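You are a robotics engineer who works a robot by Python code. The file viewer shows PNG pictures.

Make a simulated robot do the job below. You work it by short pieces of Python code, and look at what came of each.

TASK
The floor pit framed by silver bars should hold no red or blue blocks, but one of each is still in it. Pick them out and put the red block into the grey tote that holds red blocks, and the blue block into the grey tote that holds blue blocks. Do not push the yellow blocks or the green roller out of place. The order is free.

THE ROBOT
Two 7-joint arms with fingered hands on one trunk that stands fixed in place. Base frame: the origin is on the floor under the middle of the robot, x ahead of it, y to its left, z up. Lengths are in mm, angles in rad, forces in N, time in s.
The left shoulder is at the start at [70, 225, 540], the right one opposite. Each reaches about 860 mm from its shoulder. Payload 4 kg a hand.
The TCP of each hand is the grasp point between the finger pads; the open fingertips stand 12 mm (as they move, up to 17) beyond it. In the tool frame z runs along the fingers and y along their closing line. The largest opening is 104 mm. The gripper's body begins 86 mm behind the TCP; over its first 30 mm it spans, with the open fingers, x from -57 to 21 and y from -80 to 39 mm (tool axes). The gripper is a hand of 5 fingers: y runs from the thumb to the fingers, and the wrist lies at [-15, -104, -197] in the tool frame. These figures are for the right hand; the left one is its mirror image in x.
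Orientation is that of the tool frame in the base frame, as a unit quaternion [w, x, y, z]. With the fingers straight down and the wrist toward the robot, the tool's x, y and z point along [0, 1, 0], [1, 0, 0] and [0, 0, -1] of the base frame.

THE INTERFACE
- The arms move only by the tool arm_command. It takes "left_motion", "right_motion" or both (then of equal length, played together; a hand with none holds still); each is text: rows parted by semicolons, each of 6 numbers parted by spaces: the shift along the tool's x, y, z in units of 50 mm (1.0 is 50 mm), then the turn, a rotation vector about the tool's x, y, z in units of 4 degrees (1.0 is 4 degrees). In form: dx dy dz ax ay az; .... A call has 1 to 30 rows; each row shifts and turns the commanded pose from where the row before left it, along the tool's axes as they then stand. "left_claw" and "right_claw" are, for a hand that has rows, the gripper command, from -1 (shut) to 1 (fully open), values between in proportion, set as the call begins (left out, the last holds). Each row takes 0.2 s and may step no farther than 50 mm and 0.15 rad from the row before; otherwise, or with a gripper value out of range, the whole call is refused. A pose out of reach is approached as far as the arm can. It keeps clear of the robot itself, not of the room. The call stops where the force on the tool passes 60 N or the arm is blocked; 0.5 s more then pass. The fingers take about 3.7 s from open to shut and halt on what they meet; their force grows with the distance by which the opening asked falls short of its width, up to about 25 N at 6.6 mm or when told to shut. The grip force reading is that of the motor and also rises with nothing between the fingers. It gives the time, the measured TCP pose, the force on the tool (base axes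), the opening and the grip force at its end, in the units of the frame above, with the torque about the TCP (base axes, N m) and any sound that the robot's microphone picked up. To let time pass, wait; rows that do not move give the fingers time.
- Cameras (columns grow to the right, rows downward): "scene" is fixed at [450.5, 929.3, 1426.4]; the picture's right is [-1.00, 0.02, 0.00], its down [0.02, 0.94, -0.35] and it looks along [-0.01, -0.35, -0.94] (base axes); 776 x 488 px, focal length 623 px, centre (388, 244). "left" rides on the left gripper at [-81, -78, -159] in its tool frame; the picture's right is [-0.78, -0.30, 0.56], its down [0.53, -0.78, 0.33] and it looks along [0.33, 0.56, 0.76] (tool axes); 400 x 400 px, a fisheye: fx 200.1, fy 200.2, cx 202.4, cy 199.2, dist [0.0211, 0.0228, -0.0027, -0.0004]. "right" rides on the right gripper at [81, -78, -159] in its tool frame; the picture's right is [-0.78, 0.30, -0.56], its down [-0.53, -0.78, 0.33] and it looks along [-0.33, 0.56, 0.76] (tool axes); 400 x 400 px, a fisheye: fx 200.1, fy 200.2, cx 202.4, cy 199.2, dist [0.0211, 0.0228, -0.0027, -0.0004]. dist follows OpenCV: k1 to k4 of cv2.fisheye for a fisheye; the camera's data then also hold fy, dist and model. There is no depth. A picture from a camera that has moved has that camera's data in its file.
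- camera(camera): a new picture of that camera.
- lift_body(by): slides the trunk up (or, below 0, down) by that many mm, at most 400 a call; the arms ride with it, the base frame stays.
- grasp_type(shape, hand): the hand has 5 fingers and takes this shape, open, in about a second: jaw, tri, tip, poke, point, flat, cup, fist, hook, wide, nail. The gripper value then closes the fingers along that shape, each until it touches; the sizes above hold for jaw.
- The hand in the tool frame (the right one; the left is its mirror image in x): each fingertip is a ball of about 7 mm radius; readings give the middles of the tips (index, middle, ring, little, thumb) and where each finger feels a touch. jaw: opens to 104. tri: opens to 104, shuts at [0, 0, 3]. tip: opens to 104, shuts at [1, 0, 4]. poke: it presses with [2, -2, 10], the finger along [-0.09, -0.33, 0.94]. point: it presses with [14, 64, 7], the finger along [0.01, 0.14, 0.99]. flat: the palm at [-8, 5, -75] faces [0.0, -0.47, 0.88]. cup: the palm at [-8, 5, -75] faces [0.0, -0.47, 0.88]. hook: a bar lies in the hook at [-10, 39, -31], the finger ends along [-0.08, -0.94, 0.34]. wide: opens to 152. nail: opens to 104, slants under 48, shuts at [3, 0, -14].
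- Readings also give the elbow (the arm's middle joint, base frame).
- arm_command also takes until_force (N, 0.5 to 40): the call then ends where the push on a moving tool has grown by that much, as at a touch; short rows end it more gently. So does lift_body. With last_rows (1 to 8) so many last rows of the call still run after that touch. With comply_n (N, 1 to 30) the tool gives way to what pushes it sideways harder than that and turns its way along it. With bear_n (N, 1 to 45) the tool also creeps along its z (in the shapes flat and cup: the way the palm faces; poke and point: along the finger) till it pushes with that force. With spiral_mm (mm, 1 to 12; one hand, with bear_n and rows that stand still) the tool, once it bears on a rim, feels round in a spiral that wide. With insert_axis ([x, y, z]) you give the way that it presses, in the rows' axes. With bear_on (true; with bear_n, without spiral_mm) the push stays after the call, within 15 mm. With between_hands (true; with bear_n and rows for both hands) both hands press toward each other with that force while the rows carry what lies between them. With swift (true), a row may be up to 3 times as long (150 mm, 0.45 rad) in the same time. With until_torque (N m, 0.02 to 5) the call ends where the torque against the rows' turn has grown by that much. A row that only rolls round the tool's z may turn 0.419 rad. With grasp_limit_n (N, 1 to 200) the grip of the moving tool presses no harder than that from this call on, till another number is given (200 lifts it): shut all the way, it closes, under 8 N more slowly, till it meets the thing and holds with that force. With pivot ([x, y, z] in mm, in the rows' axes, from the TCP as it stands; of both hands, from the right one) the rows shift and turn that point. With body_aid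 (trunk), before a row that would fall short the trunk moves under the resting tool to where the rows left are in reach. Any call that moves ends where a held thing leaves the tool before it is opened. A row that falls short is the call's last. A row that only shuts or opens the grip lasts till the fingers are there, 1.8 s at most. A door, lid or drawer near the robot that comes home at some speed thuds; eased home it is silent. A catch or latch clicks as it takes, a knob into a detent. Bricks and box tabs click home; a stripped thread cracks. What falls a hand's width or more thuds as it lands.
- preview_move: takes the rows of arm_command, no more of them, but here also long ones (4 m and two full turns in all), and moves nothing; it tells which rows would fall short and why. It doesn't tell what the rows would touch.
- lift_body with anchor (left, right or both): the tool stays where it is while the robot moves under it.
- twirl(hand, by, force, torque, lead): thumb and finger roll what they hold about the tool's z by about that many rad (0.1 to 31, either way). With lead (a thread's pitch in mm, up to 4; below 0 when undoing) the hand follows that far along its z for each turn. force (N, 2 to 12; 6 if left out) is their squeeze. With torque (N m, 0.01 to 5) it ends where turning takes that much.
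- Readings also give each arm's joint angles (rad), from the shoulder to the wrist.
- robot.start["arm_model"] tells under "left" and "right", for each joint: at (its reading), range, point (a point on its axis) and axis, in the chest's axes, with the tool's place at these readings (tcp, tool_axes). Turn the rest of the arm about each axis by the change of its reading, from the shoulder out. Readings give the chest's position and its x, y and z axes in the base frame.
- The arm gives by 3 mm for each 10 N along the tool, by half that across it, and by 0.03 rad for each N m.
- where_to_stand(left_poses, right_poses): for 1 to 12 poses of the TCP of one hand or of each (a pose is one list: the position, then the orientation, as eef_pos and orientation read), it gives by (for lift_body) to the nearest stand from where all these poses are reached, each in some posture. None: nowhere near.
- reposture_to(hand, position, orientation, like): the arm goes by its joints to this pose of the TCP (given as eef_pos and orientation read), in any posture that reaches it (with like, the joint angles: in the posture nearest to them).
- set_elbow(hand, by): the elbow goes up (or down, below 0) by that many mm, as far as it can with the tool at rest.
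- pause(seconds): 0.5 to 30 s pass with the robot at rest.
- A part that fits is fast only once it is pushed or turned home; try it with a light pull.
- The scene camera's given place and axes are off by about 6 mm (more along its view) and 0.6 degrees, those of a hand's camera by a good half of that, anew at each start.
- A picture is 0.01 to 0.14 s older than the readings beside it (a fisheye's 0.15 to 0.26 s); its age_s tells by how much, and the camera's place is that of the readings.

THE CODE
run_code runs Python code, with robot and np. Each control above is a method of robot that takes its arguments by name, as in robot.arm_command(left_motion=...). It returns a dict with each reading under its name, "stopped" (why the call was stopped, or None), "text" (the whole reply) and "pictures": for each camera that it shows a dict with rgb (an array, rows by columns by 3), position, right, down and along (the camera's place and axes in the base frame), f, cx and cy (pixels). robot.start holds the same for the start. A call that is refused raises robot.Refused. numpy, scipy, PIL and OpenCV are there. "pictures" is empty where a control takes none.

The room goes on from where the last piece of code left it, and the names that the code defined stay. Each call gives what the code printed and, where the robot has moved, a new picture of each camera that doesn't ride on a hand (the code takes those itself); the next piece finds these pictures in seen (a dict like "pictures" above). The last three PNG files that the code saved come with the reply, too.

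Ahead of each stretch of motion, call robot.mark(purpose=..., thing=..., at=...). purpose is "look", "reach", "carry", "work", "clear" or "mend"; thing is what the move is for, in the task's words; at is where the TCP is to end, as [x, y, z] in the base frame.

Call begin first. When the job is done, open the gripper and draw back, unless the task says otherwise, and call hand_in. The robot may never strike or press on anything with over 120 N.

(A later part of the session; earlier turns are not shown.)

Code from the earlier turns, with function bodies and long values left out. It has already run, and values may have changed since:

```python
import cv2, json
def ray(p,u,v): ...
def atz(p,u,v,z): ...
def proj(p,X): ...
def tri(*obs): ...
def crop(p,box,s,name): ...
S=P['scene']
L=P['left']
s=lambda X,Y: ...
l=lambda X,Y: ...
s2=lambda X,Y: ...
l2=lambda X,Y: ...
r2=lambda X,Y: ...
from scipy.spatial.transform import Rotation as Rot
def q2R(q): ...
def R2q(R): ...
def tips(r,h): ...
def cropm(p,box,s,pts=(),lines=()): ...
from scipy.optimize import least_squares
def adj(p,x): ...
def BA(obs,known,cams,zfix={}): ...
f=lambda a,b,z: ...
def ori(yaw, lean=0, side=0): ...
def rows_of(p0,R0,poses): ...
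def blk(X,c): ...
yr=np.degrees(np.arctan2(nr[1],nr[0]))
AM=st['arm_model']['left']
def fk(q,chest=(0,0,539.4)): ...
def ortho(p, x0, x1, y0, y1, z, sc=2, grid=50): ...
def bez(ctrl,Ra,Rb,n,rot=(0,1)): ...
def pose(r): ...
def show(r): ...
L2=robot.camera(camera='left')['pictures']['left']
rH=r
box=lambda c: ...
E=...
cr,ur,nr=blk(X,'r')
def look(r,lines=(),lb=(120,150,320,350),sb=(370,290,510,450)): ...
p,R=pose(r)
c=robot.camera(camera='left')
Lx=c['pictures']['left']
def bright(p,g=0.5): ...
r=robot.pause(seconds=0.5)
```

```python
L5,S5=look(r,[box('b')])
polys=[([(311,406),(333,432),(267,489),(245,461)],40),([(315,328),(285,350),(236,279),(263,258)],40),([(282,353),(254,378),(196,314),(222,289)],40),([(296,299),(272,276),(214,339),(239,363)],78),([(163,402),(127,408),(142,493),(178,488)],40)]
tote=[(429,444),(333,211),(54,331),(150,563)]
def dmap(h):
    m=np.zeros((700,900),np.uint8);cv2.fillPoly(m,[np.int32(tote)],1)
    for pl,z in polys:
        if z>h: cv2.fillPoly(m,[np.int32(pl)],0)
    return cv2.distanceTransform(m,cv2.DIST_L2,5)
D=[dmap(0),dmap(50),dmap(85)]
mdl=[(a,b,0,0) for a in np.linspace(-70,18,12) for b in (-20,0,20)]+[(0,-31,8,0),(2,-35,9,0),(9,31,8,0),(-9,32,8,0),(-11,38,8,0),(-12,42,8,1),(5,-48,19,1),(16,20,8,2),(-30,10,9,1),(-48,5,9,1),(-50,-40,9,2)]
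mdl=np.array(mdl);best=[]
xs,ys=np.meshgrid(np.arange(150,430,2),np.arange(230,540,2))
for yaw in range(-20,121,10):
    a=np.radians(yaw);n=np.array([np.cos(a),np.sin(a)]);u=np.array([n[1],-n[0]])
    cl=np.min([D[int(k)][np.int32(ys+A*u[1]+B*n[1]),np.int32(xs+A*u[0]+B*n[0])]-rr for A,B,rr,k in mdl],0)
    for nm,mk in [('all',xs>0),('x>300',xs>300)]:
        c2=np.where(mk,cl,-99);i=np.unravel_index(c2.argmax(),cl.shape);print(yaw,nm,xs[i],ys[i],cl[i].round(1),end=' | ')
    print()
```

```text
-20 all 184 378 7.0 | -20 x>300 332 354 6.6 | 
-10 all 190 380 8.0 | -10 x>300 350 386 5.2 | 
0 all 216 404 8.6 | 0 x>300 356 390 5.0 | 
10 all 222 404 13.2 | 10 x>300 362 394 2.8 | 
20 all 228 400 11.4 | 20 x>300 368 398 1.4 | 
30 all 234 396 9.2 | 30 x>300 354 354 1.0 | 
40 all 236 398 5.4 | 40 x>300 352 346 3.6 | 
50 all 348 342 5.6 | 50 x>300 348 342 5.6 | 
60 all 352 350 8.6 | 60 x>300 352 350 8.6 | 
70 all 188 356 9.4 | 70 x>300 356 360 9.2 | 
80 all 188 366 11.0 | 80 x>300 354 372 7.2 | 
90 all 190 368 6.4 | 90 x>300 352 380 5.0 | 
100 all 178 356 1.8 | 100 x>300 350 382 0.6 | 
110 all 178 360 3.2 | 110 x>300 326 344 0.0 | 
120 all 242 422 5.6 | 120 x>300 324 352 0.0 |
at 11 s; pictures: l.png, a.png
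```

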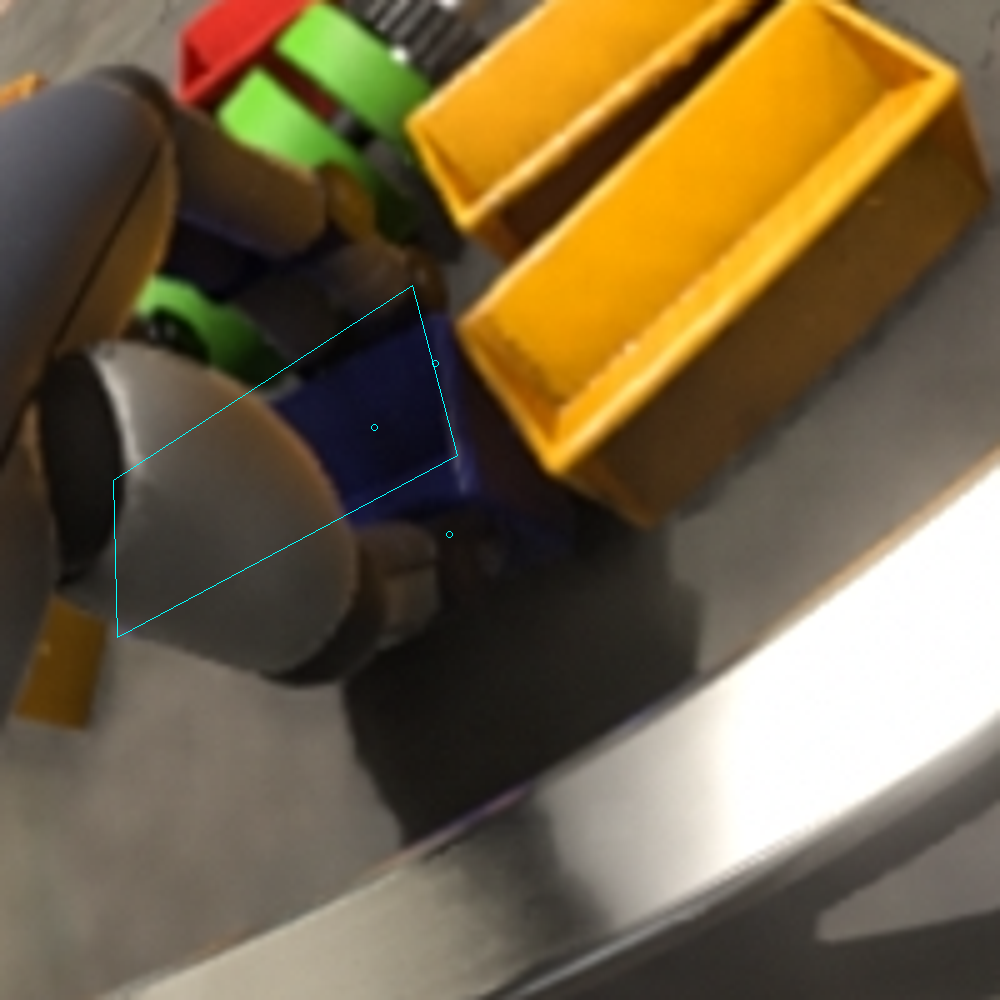

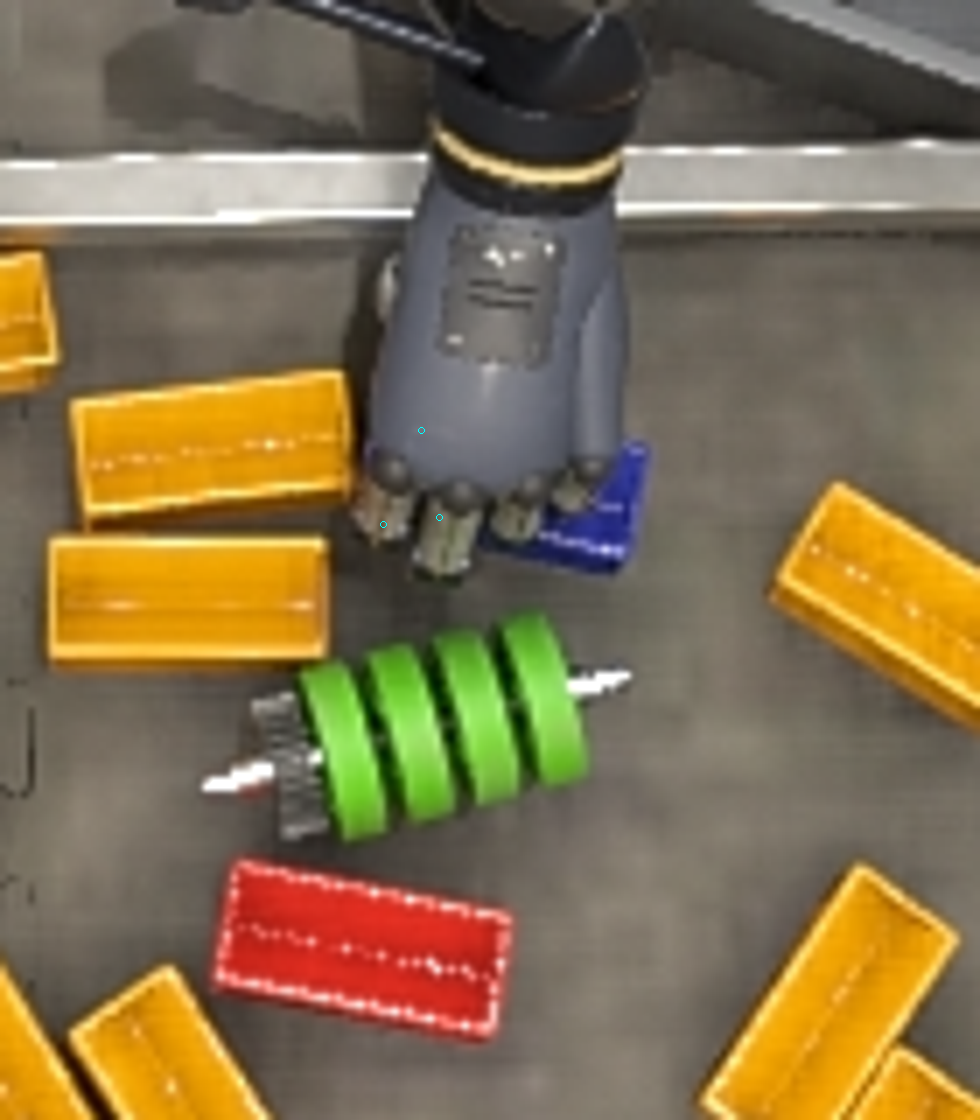

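```python
pb=np.array([356,359,27.]);Rpb=ori(67,10)
p,R=pose(r)
path=bez([p,p+[-5,0,110],p+[-5,-10,190],pb+[0,50,190],pb+[0,0,110]],R,Rpb,18,(.2,.9))
print(np.array([q for q,_ in path]).round())
print(robot.preview_move(left_motion=rows_of(p,R,path+[(pb+[0,0,50],Rpb),(pb,Rpb)]))['text'])
def ik(pt,Rt,q0,chest=(0,0,508.5)):
    lo,hi=np.array(AM['range']).T
    def f(q):
        a,B,_=fk(q,chest);return np.r_[a-pt,300*Rot.from_matrix(B.T@Rt).as_rotvec(),3*(q-q0)]
    return least_squares(f,np.clip(q0,lo+1e-3,hi-1e-3),bounds=(lo,hi)).x
q=np.array(r['left_joint angles'])
for i,(a,B) in enumerate(path+[(pb+[0,0,50],Rpb),(pb,Rpb)]):
    q=ik(a,B,q)
    if i%3==1: print(q,fk(q,(0,0,508.5))[2][[3,5]].round().tolist())
```

```text
[[342. 677.  35.]
 [341. 676.  50.]
 [341. 675.  70.]
 [340. 671.  93.]
 [340. 662. 118.]
 [340. 646. 141.]
 [341. 622. 161.]
 [343. 594. 175.]
 [345. 563. 184.]
 [347. 531. 188.]
 [349. 500. 189.]
 [351. 470. 187.]
 [352. 441. 183.]
 [354. 416. 176.]
 [355. 394. 167.]
 [356. 378. 156.]
 [356. 366. 146.]
 [356. 359. 137.]]
every row is in reach
left fingertips at the last pose, as now bent (base frame): [[372.0, 369.0, 24.0], [353.0, 371.0, 23.0], [328.0, 353.0, 79.0], [316.0, 356.0, 85.0], [351.0, 342.0, 19.0]]
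[-0.249  0.588  0.458  1.549 -0.104 -1.173  1.173] [[21.0, 415.0, 243.0], [303.0, 544.0, 227.0]]
[-0.293  0.626  0.53   1.761 -0.03  -1.364  1.11 ] [[11.0, 426.0, 253.0], [301.0, 530.0, 294.0]]
[-0.323  0.62   0.518  2.057 -0.013 -1.591  1.084] [[3.0, 425.0, 254.0], [295.0, 465.0, 351.0]]
[-0.291  0.572  0.327  2.283 -0.121 -1.78   1.132] [[10.0, 409.0, 241.0], [292.0, 374.0, 366.0]]
[-0.24   0.5    0.052  2.371 -0.305 -1.878  1.194] [[21.0, 384.0, 223.0], [289.0, 294.0, 352.0]]
[-0.225  0.426 -0.141  2.336 -0.458 -1.877  1.267] [[22.0, 359.0, 210.0], [289.0, 245.0, 322.0]]
[-0.305  0.376 -0.229  2.015 -0.543 -1.568  1.507] [[-4.0, 342.0, 208.0], [289.0, 239.0, 203.0]]
at 11 s; pictures: scene
```

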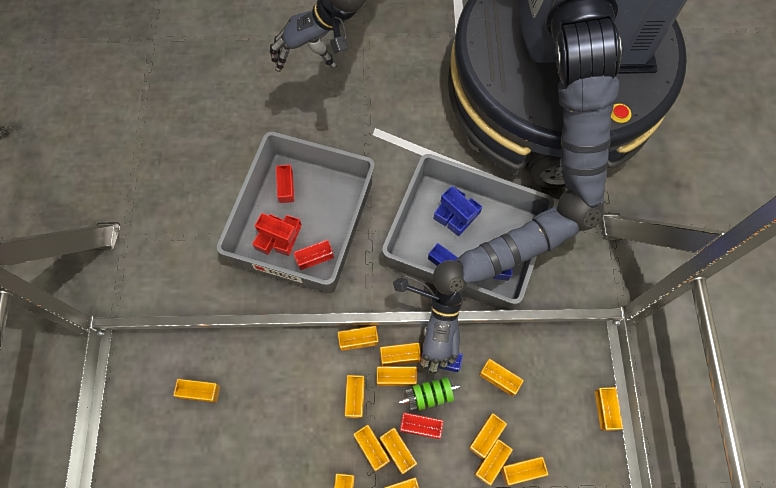

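```python
robot.mark(purpose='carry',thing='blue block',at=[float(v) for v in pb])
path=bez([p,p+[-5,0,110],p+[-5,-10,185],pb+[0,50,185],pb+[0,0,100]],R,Rpb,18,(.2,.9))
r=robot.arm_command(left_motion=rows_of(p,R,path)); show(r); print(r['stopped'])
lines=[[(*q,z+3) for q in pl+pl[:1]] for pl,z in polys]+[[(429+(333-429)*t,444+(211-444)*t,100) for t in np.linspace(0,1,10)]]
L6,S6=look(r,lines,(70,70,400,400),(370,130,570,320))
```

```text
time: 14.8
left_eef_pos: [357.8, 358.0, 123.3]
left_orientation: [0.016, 0.199, 0.976, 0.088]
left_contact_force: [-0.1, 0.0, -0.3]
left_torque: [0.01, 0.04, -0.02]
left_gripper_width: 14.7
left_gripper_force: 12.1
left_shape: tri
left_fingertips: [[-9.6, 12.8, 2.9], [8.9, 9.4, 4.1], [24.8, -4.6, -65.0], [37.2, -5.9, -71.9], [0.1, -16.2, 3.1]]
left_touch: [[-9.8, 16.6, -11.2], [10.6, 5.3, 1.7], -, -, [-1.0, -19.8, -15.9]]
left_joint angles: [-0.236, 0.401, -0.183, 2.281, -0.503, -1.833, 1.309]
left_elbow: [18.7, 350.6, 205.6]
left joints allow a turn about the tool's z of: [4.189, 0.0]
trunk travel left (down, up): [-3.0, 937.0]
chest position: [-0.2, 0.0, 508.1]
None
at 15 s; pictures: scene, l.png, a.png
```

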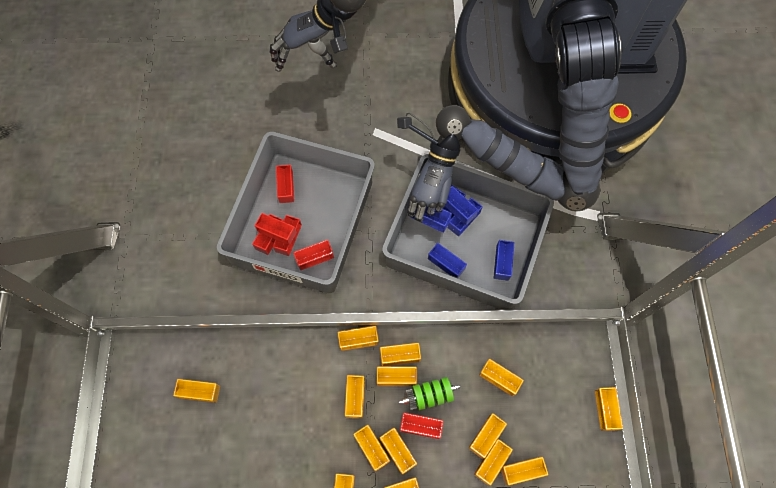

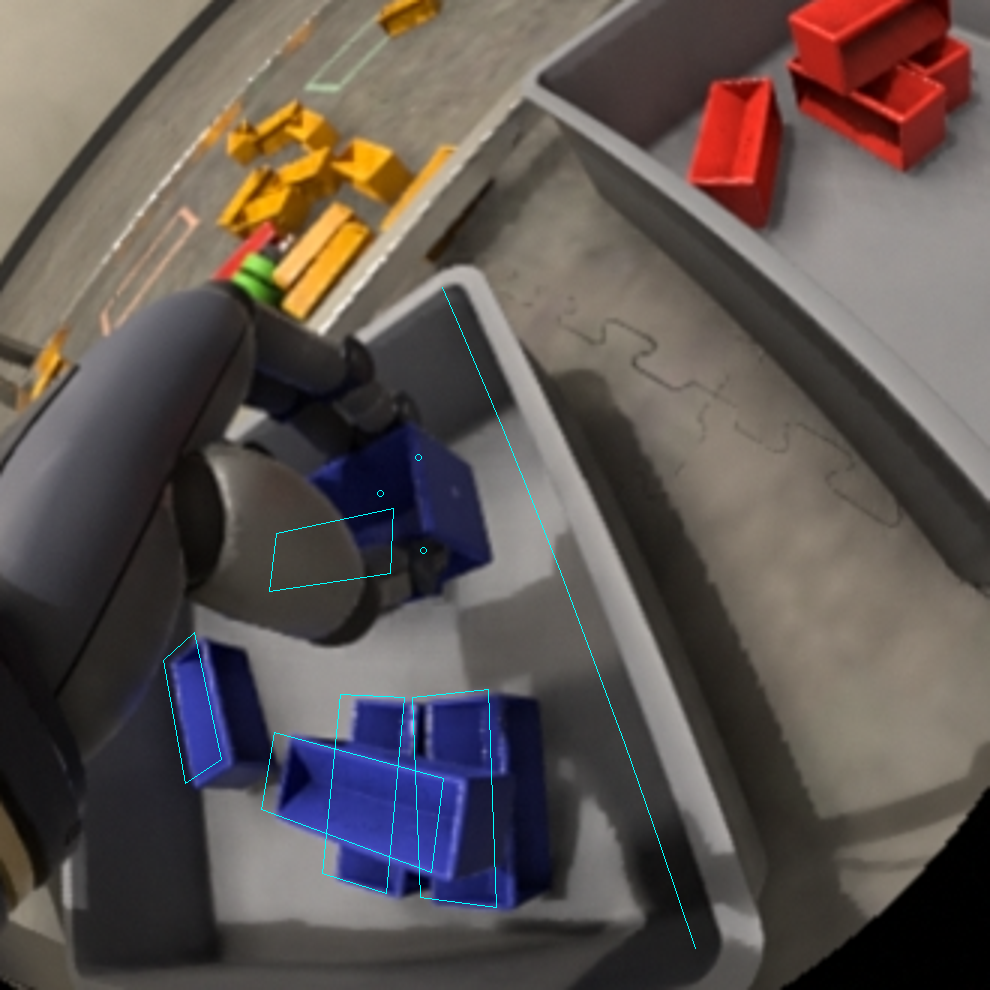

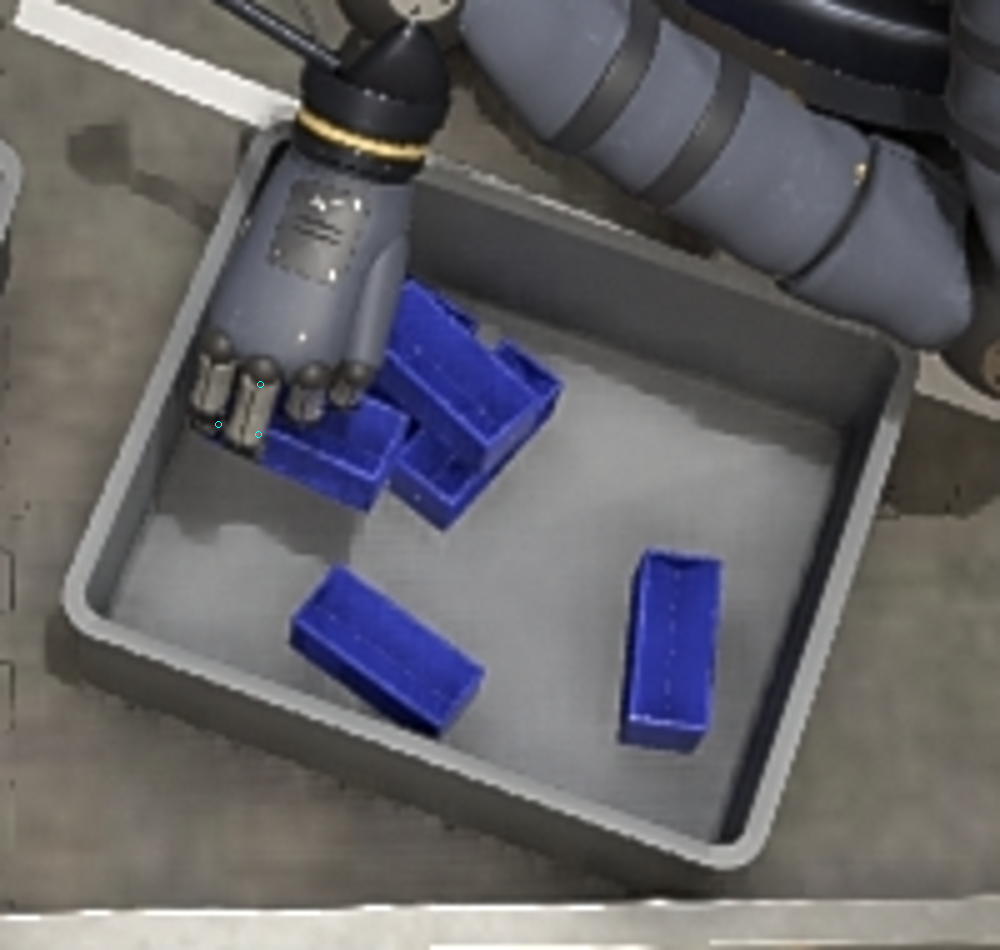

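```python
L6=robot.camera(camera='left')['pictures']['left']; S6=robot.camera(camera='scene')['pictures']['scene']; r6=r
cropm(adj(bright(L6,.6),E[1]),(140,190,330,390),6).save('l.png')
cropm(adj(bright(S6,.8),E[0]),(380,175,490,285),10).save('a.png')
```

```text
at 15 s; pictures: l.png, a.png
```

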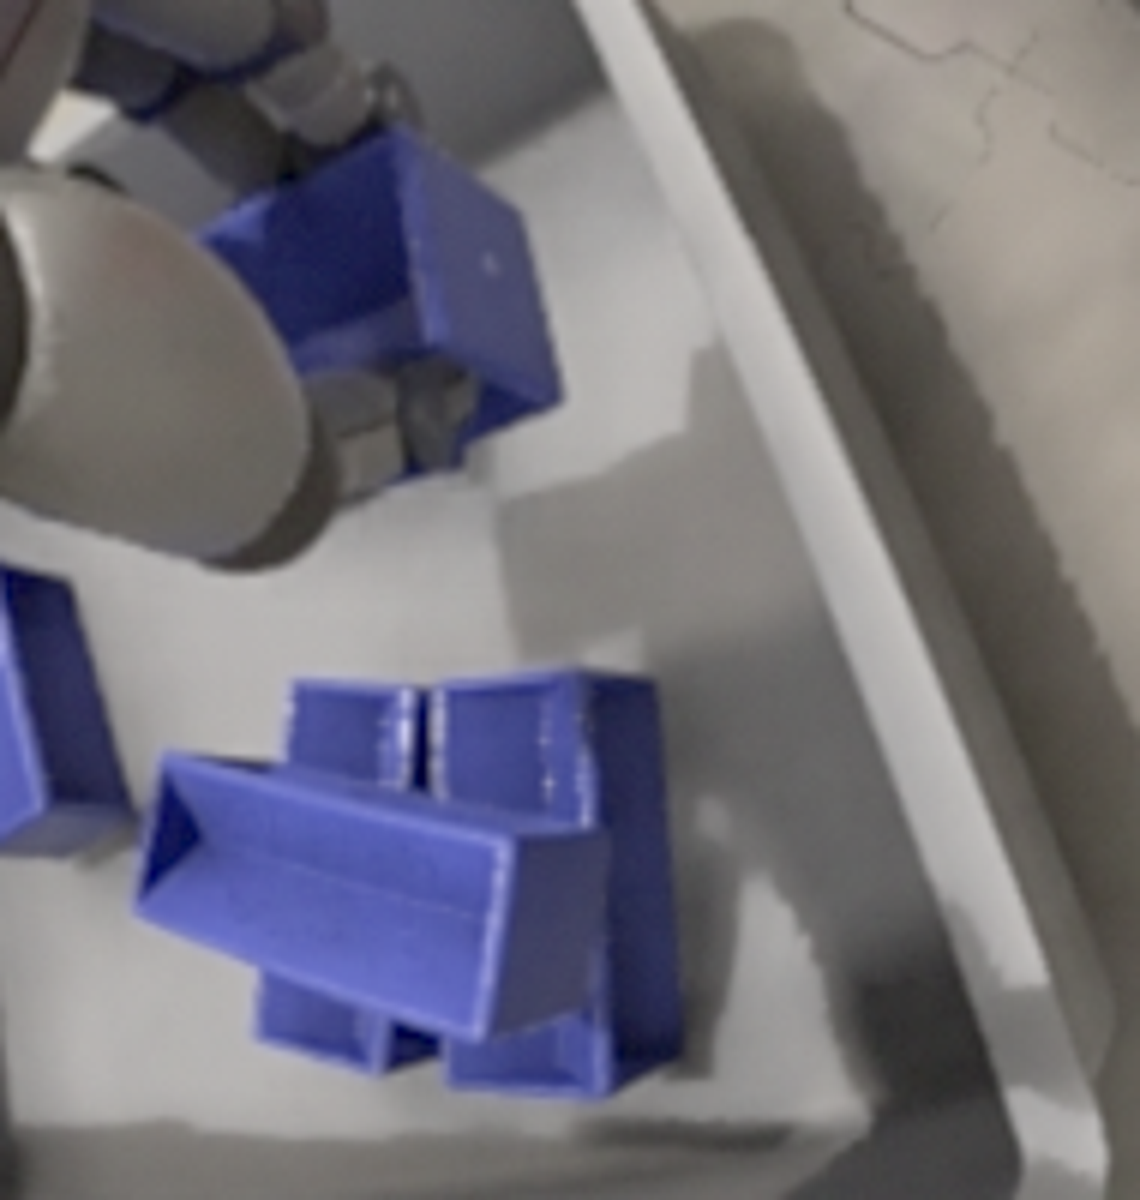

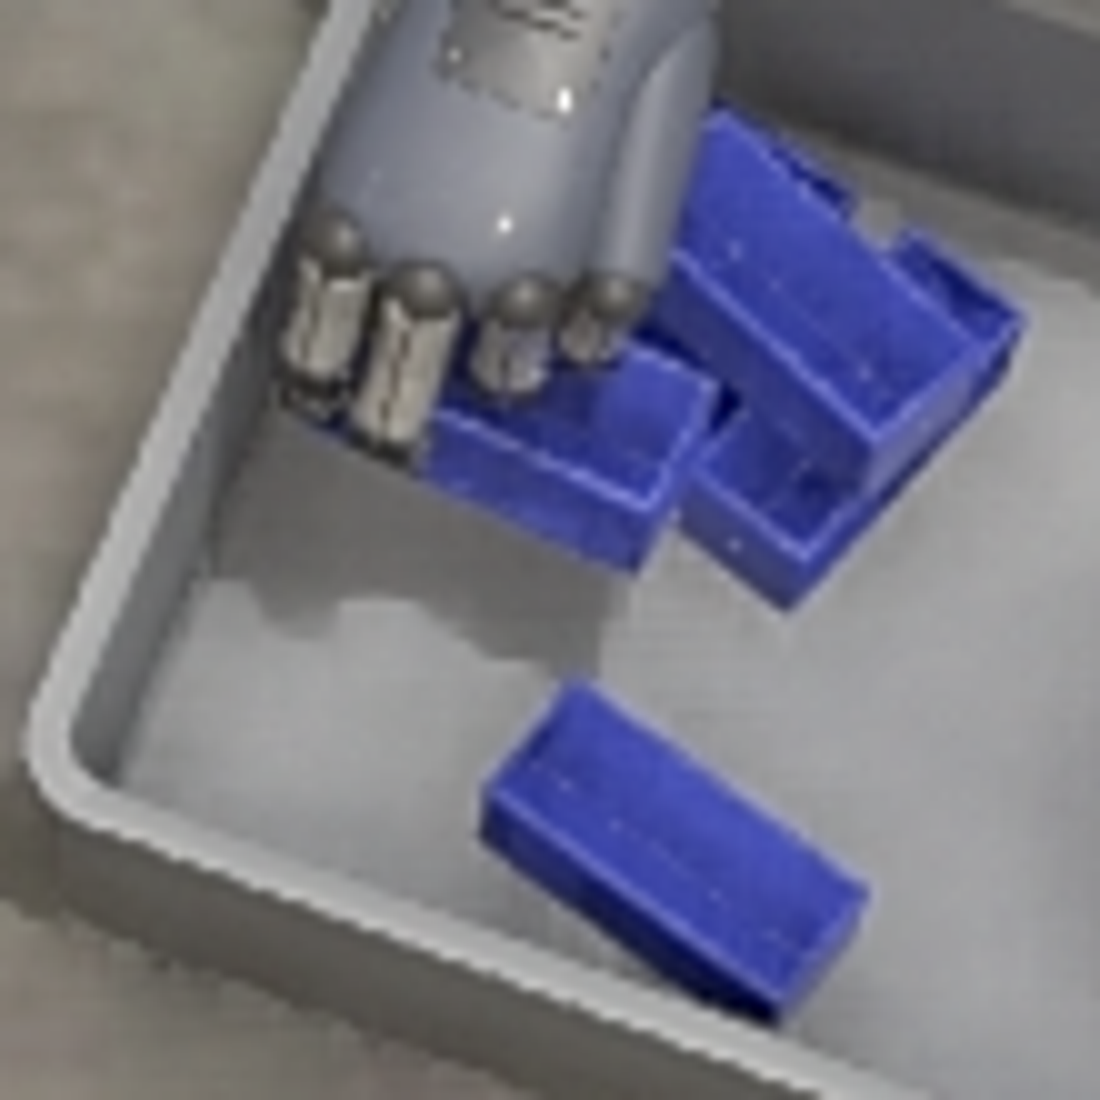

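```python
La=adj(L,E[1]);L6a=adj(L6,E[1]);Sa=adj(S6,E[0])
l0=lambda a,b:(La,270+a/8,260+b/8); l6=lambda a,b:(L6a,140+a/6,190+b/6); s6=lambda a,b:(Sa,380+a/10,175+b/10)
print(tri(l0(606,148),l6(582,668)),tri(l0(583,303),l6(432,686)),tri(l0(533,460),l6(293,680),s6(802,560)),sep='\n')
print(tri(l0(765,150),l6(513,835)),tri(l0(630,520),l6(167,750),s6(872,442)),tri(l0(922,192),l6(487,1042),s6(725,108)),sep='\n')
print(tri(s6(578,678),l0(343,300)),tri(s6(482,793),l0(213,277)),atz(*s6(578,678),41),atz(*s6(482,793),41))
print('wall',[atz(*l6(*q),100).round() for q in [(612,95),(720,335),(830,610),(945,910)]],[atz(*s6(*q),100).round() for q in [(75,740),(225,370),(370,20)]])
def fitblock(ob,c0,yaw):
    a=np.radians(yaw-90);R0=Rot.from_euler('z',a).as_matrix();H=np.array([44.2,19.1,19.1])
    def f(x):
        Rm=R0@Rot.from_rotvec(x[3:]).as_matrix()
        return np.concatenate([proj(c,x[:3]+Rm@(H*sg))-[u,v] for sg,(c,u,v) in ob])
    o=least_squares(f,np.r_[c0,0,0,0]);Rm=R0@Rot.from_rotvec(o.x[3:]).as_matrix()
    print('centre',o.x[:3],'rot deg (a,b,z)',np.degrees(o.x[3:]),'res',np.abs(o.fun).max())
    return np.array([o.x[:3]+Rm@(H*[i,j,k]) for k in (1,-1) for i,j in [(1,-1),(-1,-1),(-1,1),(1,1)]])
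CB=fitblock([((1,1,1),l6(395,125)),((1,-1,1),l6(437,345)),((1,1,-1),l6(520,208)),((1,-1,-1),l6(563,398)),((-1,-1,1),s6(718,385)),((-1,1,1),s6(652,507)),((-1,1,-1),s6(635,576))],[335,367,118],67)
print(CB.round(1))
```

```text
(array([315. , 326.5,  34. ]), [0.3, 0.3])
(array([283.4, 349. ,  32.2]), [0.3, 0.3])
(array([255.4, 374.4,  37.2]), [2.4, 1.2, 1.6])
(array([298.3, 297.2,  71. ]), [0.1, 0.1])
(array([241.5, 359.6,  75.3]), [2.9, 1.3, 1.9])
(array([272.1, 270.2,  73.6]), [1.1, 0.6, 0.7])
(array([312.4, 402.9,  38.1]), [0.7, 0.7]) (array([334.6, 431.1,  36. ]), [1.1, 1.1]) [312.    404.012  41.   ] [336.138 432.783  41.   ]
wall [array([406., 367., 100.]), array([387., 320., 100.]), array([369., 279., 100.]), array([353., 239., 100.])] [array([433., 440., 100.]), array([396., 348., 100.]), array([359., 258., 100.])]
centre [332.465 367.912 122.795] rot deg (a,b,z) [ 3.03   1.301 -5.396] res 1.75273913109163
[[362.2 329.1 139.8]
 [284.5 371.  142. ]
 [302.6 404.6 144. ]
 [380.4 362.6 141.7]
 [362.3 331.2 101.6]
 [284.5 373.2 103.9]
 [302.7 406.8 105.8]
 [380.5 364.8 103.6]]
at 15 s; pictures: none, as the robot has not moved
```

```python
p,R=pose(r)
polys=[([(312,403),(335,432),(268,487),(246,459)],40),([(315,327),(284,349),(236,278),(263,257)],40),([(282,351),(255,375),(196,313),(222,288)],40),([(298,297),(272,271),(215,336),(241,360)],78),polys[4]]
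tote=[(434,441),(340,211),(54,331),(150,563)]
D=[dmap(0),dmap(50),dmap(85)]
a=np.radians(67);n=np.array([np.cos(a),np.sin(a)]);u=np.array([n[1],-n[0]])
F=((CB[:4,:2]+CB[4:,:2])/2-p[:2])@np.c_[u,n]
m2=np.array([(*(F[i]+(F[(i+1)%4]-F[i])*t),1,0) for i in range(4) for t in np.linspace(0,1,20)]+list(mdl[36:]))
xs,ys=np.meshgrid(np.arange(335,380),np.arange(325,390));best=[]
for yaw in range(61,84,2):
    a=np.radians(yaw);n=np.array([np.cos(a),np.sin(a)]);u=np.array([n[1],-n[0]])
    cl=np.min([D[int(k)][np.int32(.5+ys+A*u[1]+B*n[1]),np.int32(.5+xs+A*u[0]+B*n[0])]-rr for A,B,rr,k in m2],0)
    i=np.unravel_index(cl.argmax(),cl.shape);best.append((float(cl[i]),yaw,int(xs[i]),int(ys[i])))
print(best);c_,yw,bx,by=max(best)
pb=np.array([bx,by,22.]);Rpb=ori(yw,8)
if c_>6:
    robot.mark(purpose='carry',thing='blue block',at=[float(v) for v in pb])
    r=robot.arm_command(left_motion=rows_of(p,R,bez([p,pb+[0,0,85],pb+[0,0,70],pb],R,Rpb,10,(0,.5))),until_force=3); show(r); print(r['stopped'])
    L7,S7=look(r,(),(70,70,400,400),(370,130,570,320))
```

```text
[(9.575197219848633, 61, 355, 342), (9.590700149536133, 63, 357, 344), (9.187599182128906, 65, 356, 347), (9.596899032592773, 67, 359, 348), (9.187599182128906, 69, 360, 350), (8.993799209594727, 71, 360, 353), (8.787599563598633, 73, 359, 356), (8.39069938659668, 75, 358, 359), (7.96589469909668, 77, 359, 361), (7.787599563598633, 79, 357, 364), (7.593799591064453, 81, 358, 366), (6.990699768066406, 83, 356, 369)]
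time: 19.7
left_eef_pos: [359.1, 349.0, 26.7]
left_orientation: [0.015, 0.198, 0.978, 0.069]
left_contact_force: [0.7, -0.1, 1.1]
left_torque: [0.04, -0.04, -0.01]
left_gripper_width: 14.6
left_gripper_force: 12.1
left_shape: tri
left_fingertips: [[-7.5, 12.8, 4.1], [8.8, 8.7, 3.2], [24.8, -4.6, -65.0], [37.2, -5.9, -71.9], [0.1, -16.2, 1.8]]
left_touch: [[-8.5, 17.1, -11.3], [10.1, 6.3, 4.1], -, -, [0.4, -15.8, -4.1]]
left_joint angles: [-0.281, 0.374, -0.246, 2.016, -0.511, -1.595, 1.506]
left_elbow: [-0.1, 339.9, 207.0]
left joints allow a turn about the tool's z of: [1.92, 0.0]
trunk travel left (down, up): [-3.0, 937.0]
chest position: [-0.3, -0.1, 507.8]
stopped in row 10 (left hand): the force on the tool changed by as much as was asked; the commanded pose now lies on the row's line, as far along as the tool got
stopped in row 10 (left hand): the force on the tool changed by as much as was asked; the commanded pose now lies on the row's line, as far along as the tool got
at 20 s; pictures: scene, l.png, a.png
```

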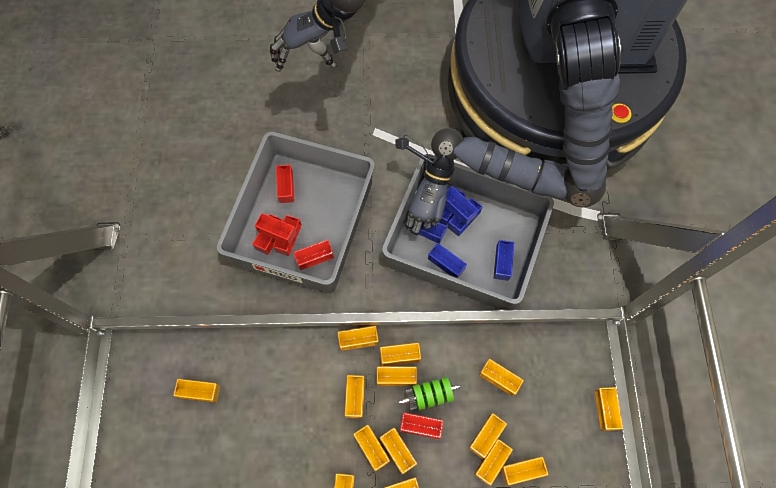

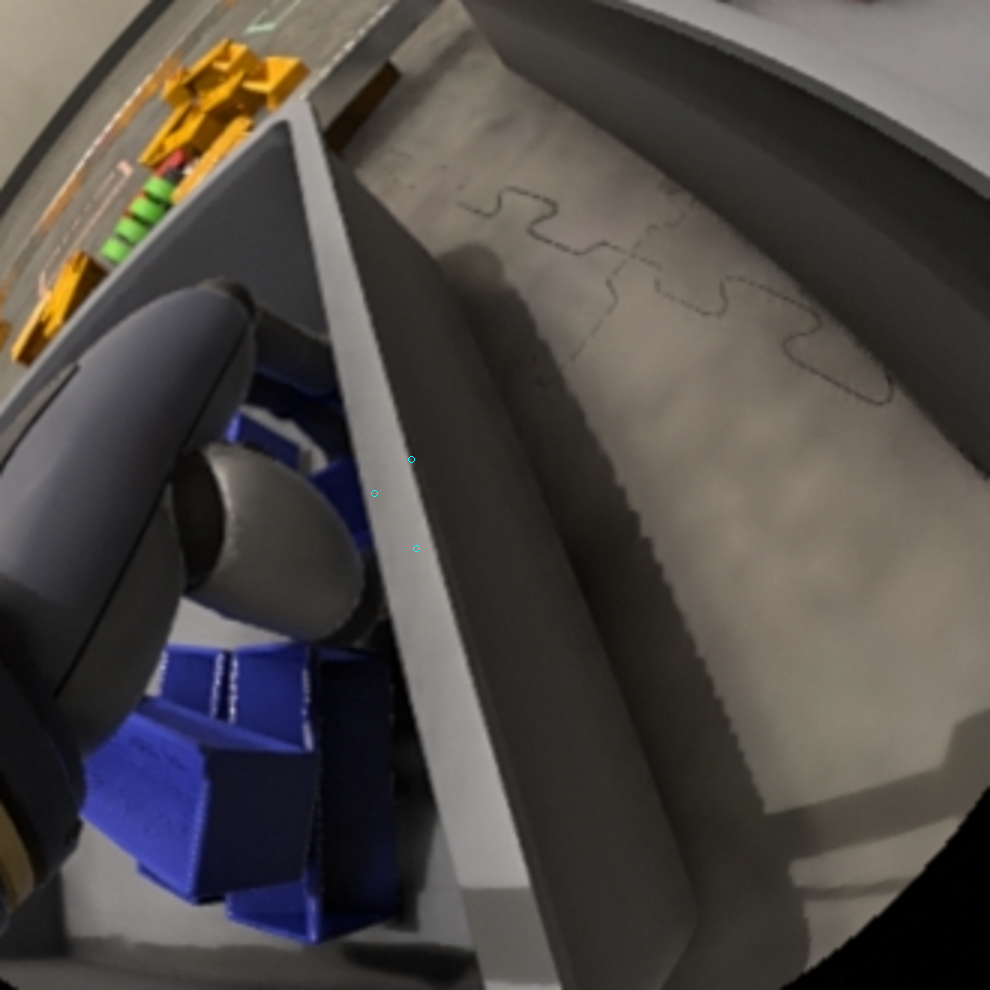

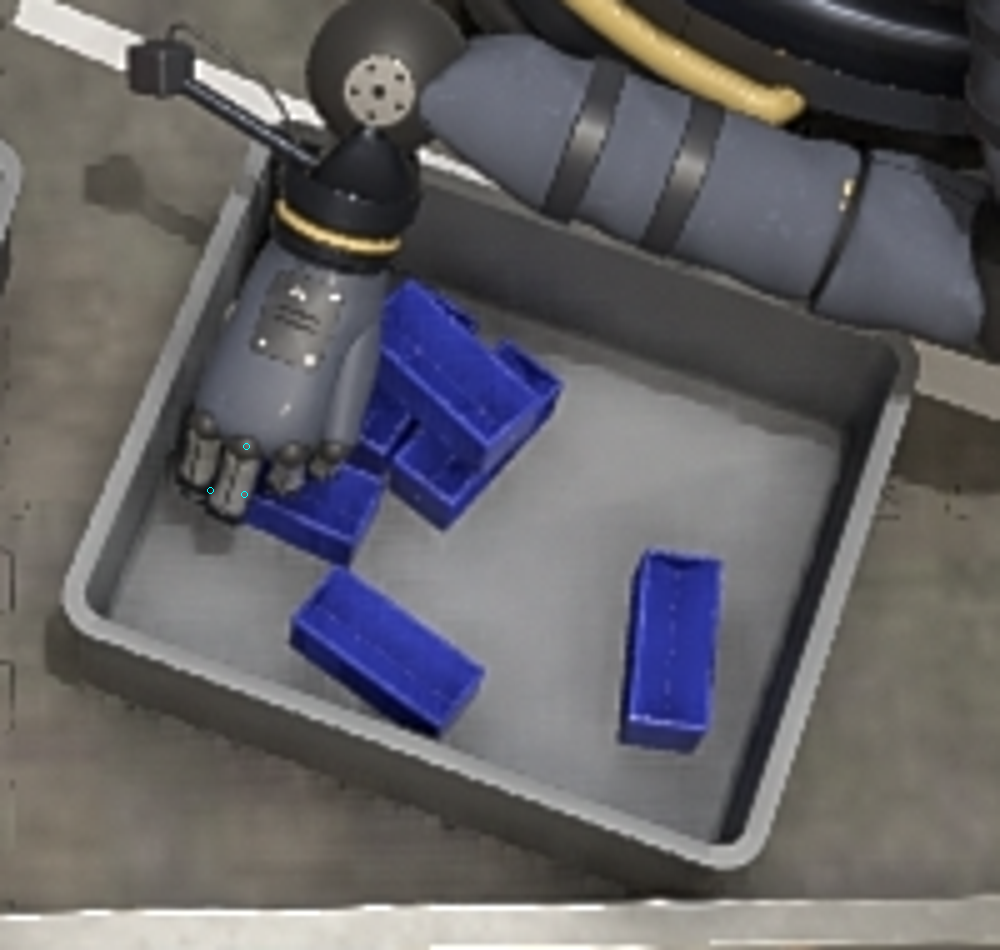

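```python
p,R=pose(r)
robot.mark(purpose='clear',thing='blue block',at=[float(v) for v in p])
r=robot.arm_command(left_motion='0 0 0 0 0 0',left_claw=-0.02); show(r)
L8,S8=look(r,(),(70,70,400,400),(370,130,570,320))
# thumb outline in the tool frame from the earlier hover picture
pH,RH=pose(rH);c=adj(L2,E[1])
grid=[[pH+RH@[0,y,z] for z in np.linspace(-60,10,8)] for y in (-20,-30,-40,-50,-60)]+[[pH+RH@[0,y,z] for y in np.linspace(-60,-20,5)] for z in (10,0,-10,-20,-30,-40,-50,-60)]
cropm(bright(c,.6),(160,240,250,310),12,(),grid).save('r.png')
Sa=adj(S,E[0]);f=lambda a,b,z:atz(Sa,370+a/10,335+b/10,z)
for q in [(492,754),(552,738),(588,728),(652,712),(683,702),(745,686),(780,677),(842,660)]:
    w=f(*q,27)-cr; print('s %.1f gap %.1f'%(w@ur,-w@nr-19.2))
```

```text
time: 21.2
left_eef_pos: [359.1, 349.0, 26.6]
left_orientation: [0.015, 0.198, 0.978, 0.069]
left_contact_force: [0.2, -0.2, -1.3]
left_mean force: [0.16, -0.12, 0.22]
left_torque: [0.01, 0.0, -0.02]
left_gripper_width: 51.2
left_gripper_force: 0.1
left_shape: tri
left_fingertips: [[-7.6, 31.6, 3.9], [8.1, 32.1, 3.3], [25.1, -7.2, -56.7], [37.0, -7.7, -63.2], [0.3, -34.3, 3.0]]
left_joint angles: [-0.281, 0.374, -0.246, 2.016, -0.51, -1.595, 1.506]
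left_elbow: [-0.1, 339.9, 207.0]
left joints allow a turn about the tool's z of: [1.92, 0.0]
trunk travel left (down, up): [-3.0, 937.0]
chest position: [-0.2, 0.0, 507.8]
s 10.3 gap 11.7
s -2.1 gap 17.5
s -9.5 gap 21.0
s -22.7 gap 27.0
s -29.0 gap 30.3
s -41.9 gap 36.2
s -49.2 gap 39.5
s -62.0 gap 45.7
at 21 s; pictures: scene, l.png, a.png, r.png
```

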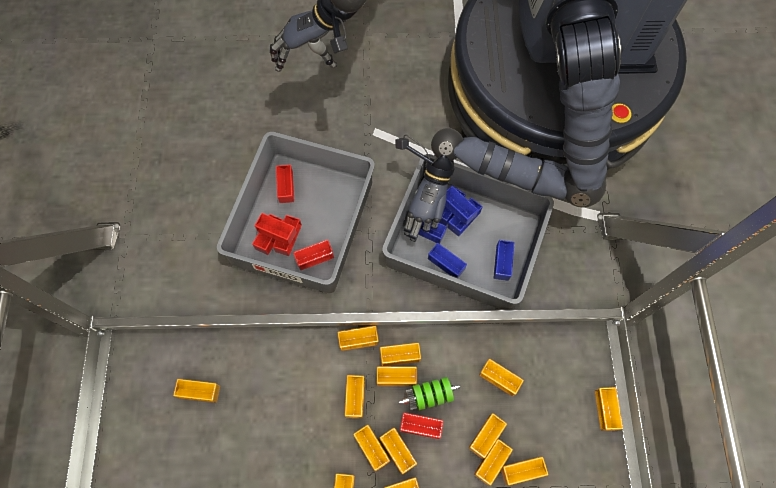

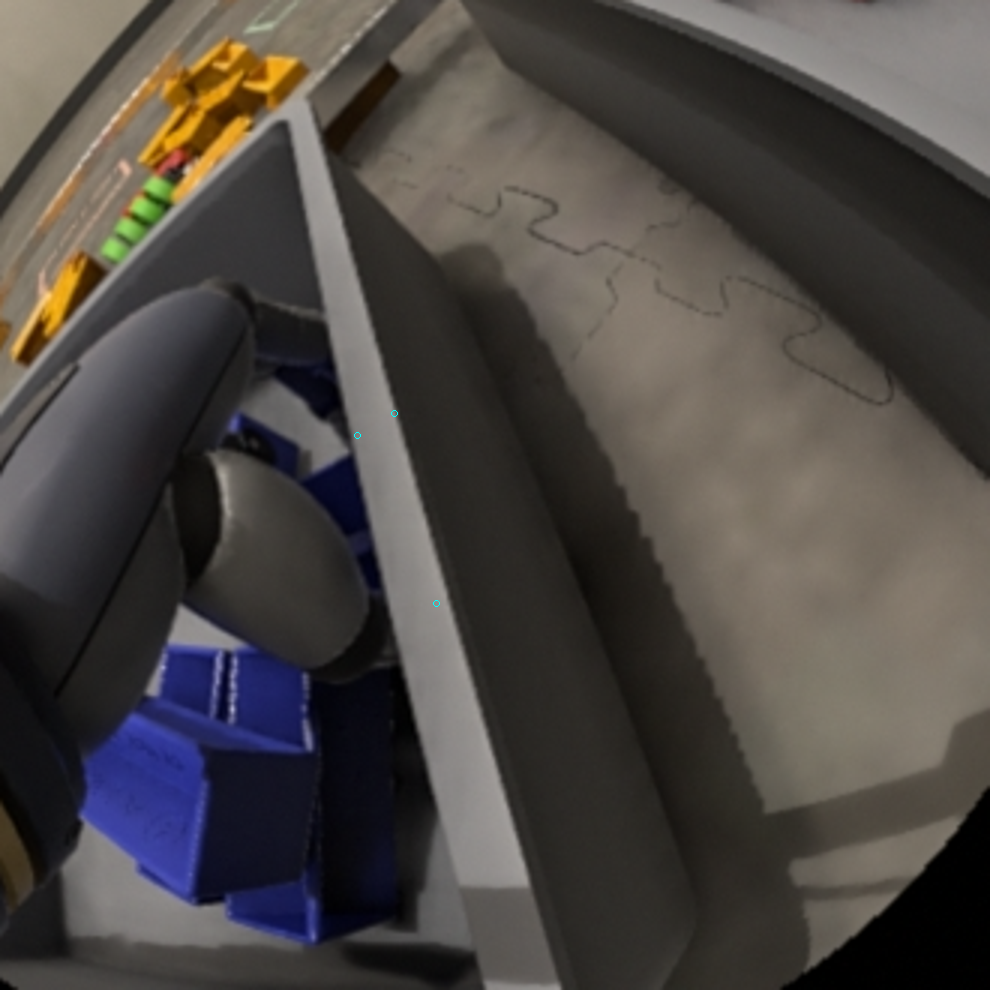

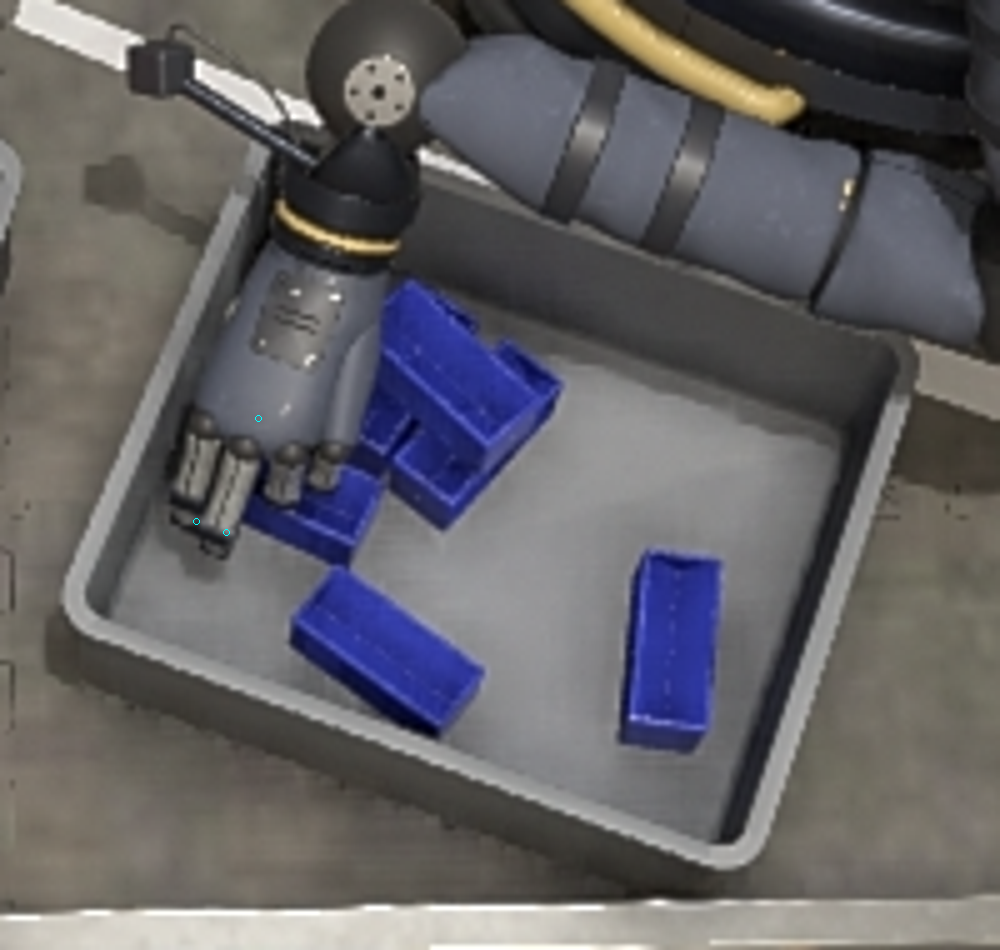

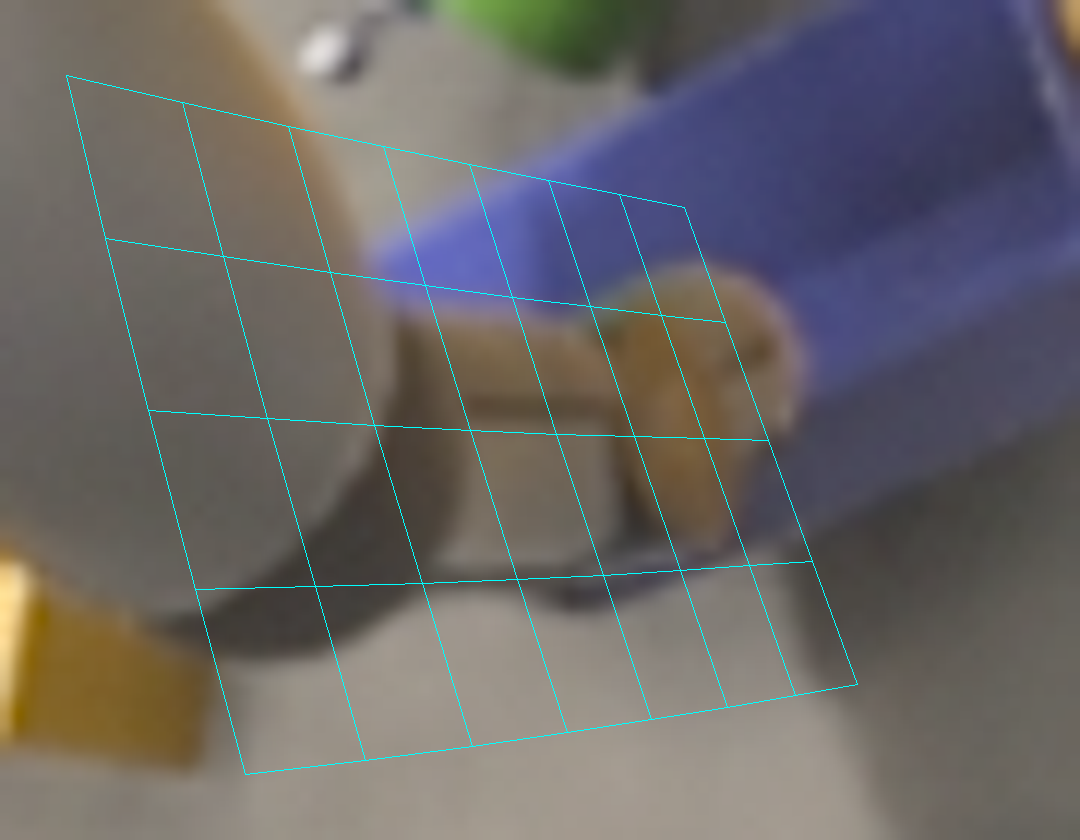

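```python
p,R=pose(r)
Rr_=ori(yr+3,0); gr=cr-24*ur+4*nr; gr[2]=26; hr=gr.copy(); hr[2]=85
path=bez([p,p+[0,0,140],p+[0,10,190],hr+[0,-170,100],hr+[0,-15,70],hr],R,Rr_,19,(.25,.9))
rows=rows_of(p,R,path+[(hr,Rr_)])
t=robot.preview_move(left_motion=rows_of(p,R,path+[(gr+3*nr,Rr_)]))['text'];print(t);print(np.array([q for q,_ in path]).round()[:10])
if t.startswith('every'):
    robot.mark(purpose='reach',thing='red block',at=[float(v) for v in gr])
    r=robot.arm_command(left_motion=rows); show(r); print(r['stopped'],hr)
    L9,S9=look(r,[box('r')],(120,150,320,350),(360,340,500,488)); r9=r
```

```text
every row is in reach
left fingertips at the last pose, as now bent (base frame): [[356.0, 864.0, 21.0], [340.0, 866.0, 22.0], [318.0, 830.0, 81.0], [306.0, 831.0, 88.0], [338.0, 800.0, 22.0]]
[[359. 349.  41.]
 [359. 350.  61.]
 [359. 352.  87.]
 [359. 361. 116.]
 [358. 380. 143.]
 [356. 412. 162.]
 [355. 449. 173.]
 [353. 490. 178.]
 [351. 532. 179.]
 [350. 575. 178.]]
time: 25.5
left_eef_pos: [342.5, 831.3, 85.8]
left_orientation: [-0.002, 0.076, 0.997, 0.001]
left_contact_force: [0.7, 0.9, 0.8]
left_torque: [-0.03, 0.02, 0.0]
left_gripper_width: 51.2
left_gripper_force: 0.0
left_shape: tri
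left_fingertips: [[-7.6, 31.6, 3.9], [8.0, 33.2, 2.5], [25.1, -7.2, -56.7], [36.8, -7.1, -61.4], [0.3, -34.3, 3.0]]
left_joint angles: [0.147, 0.915, 0.463, 0.812, 0.281, -0.984, 0.714]
left_elbow: [116.4, 491.5, 314.4]
left joints allow a turn about the tool's z of: [0.873, -0.698]
trunk travel left (down, up): [-3.0, 937.0]
chest position: [-0.2, 0.0, 507.6]
None [343.464 831.069  85.   ]
at 26 s; pictures: scene, l.png, a.png
```

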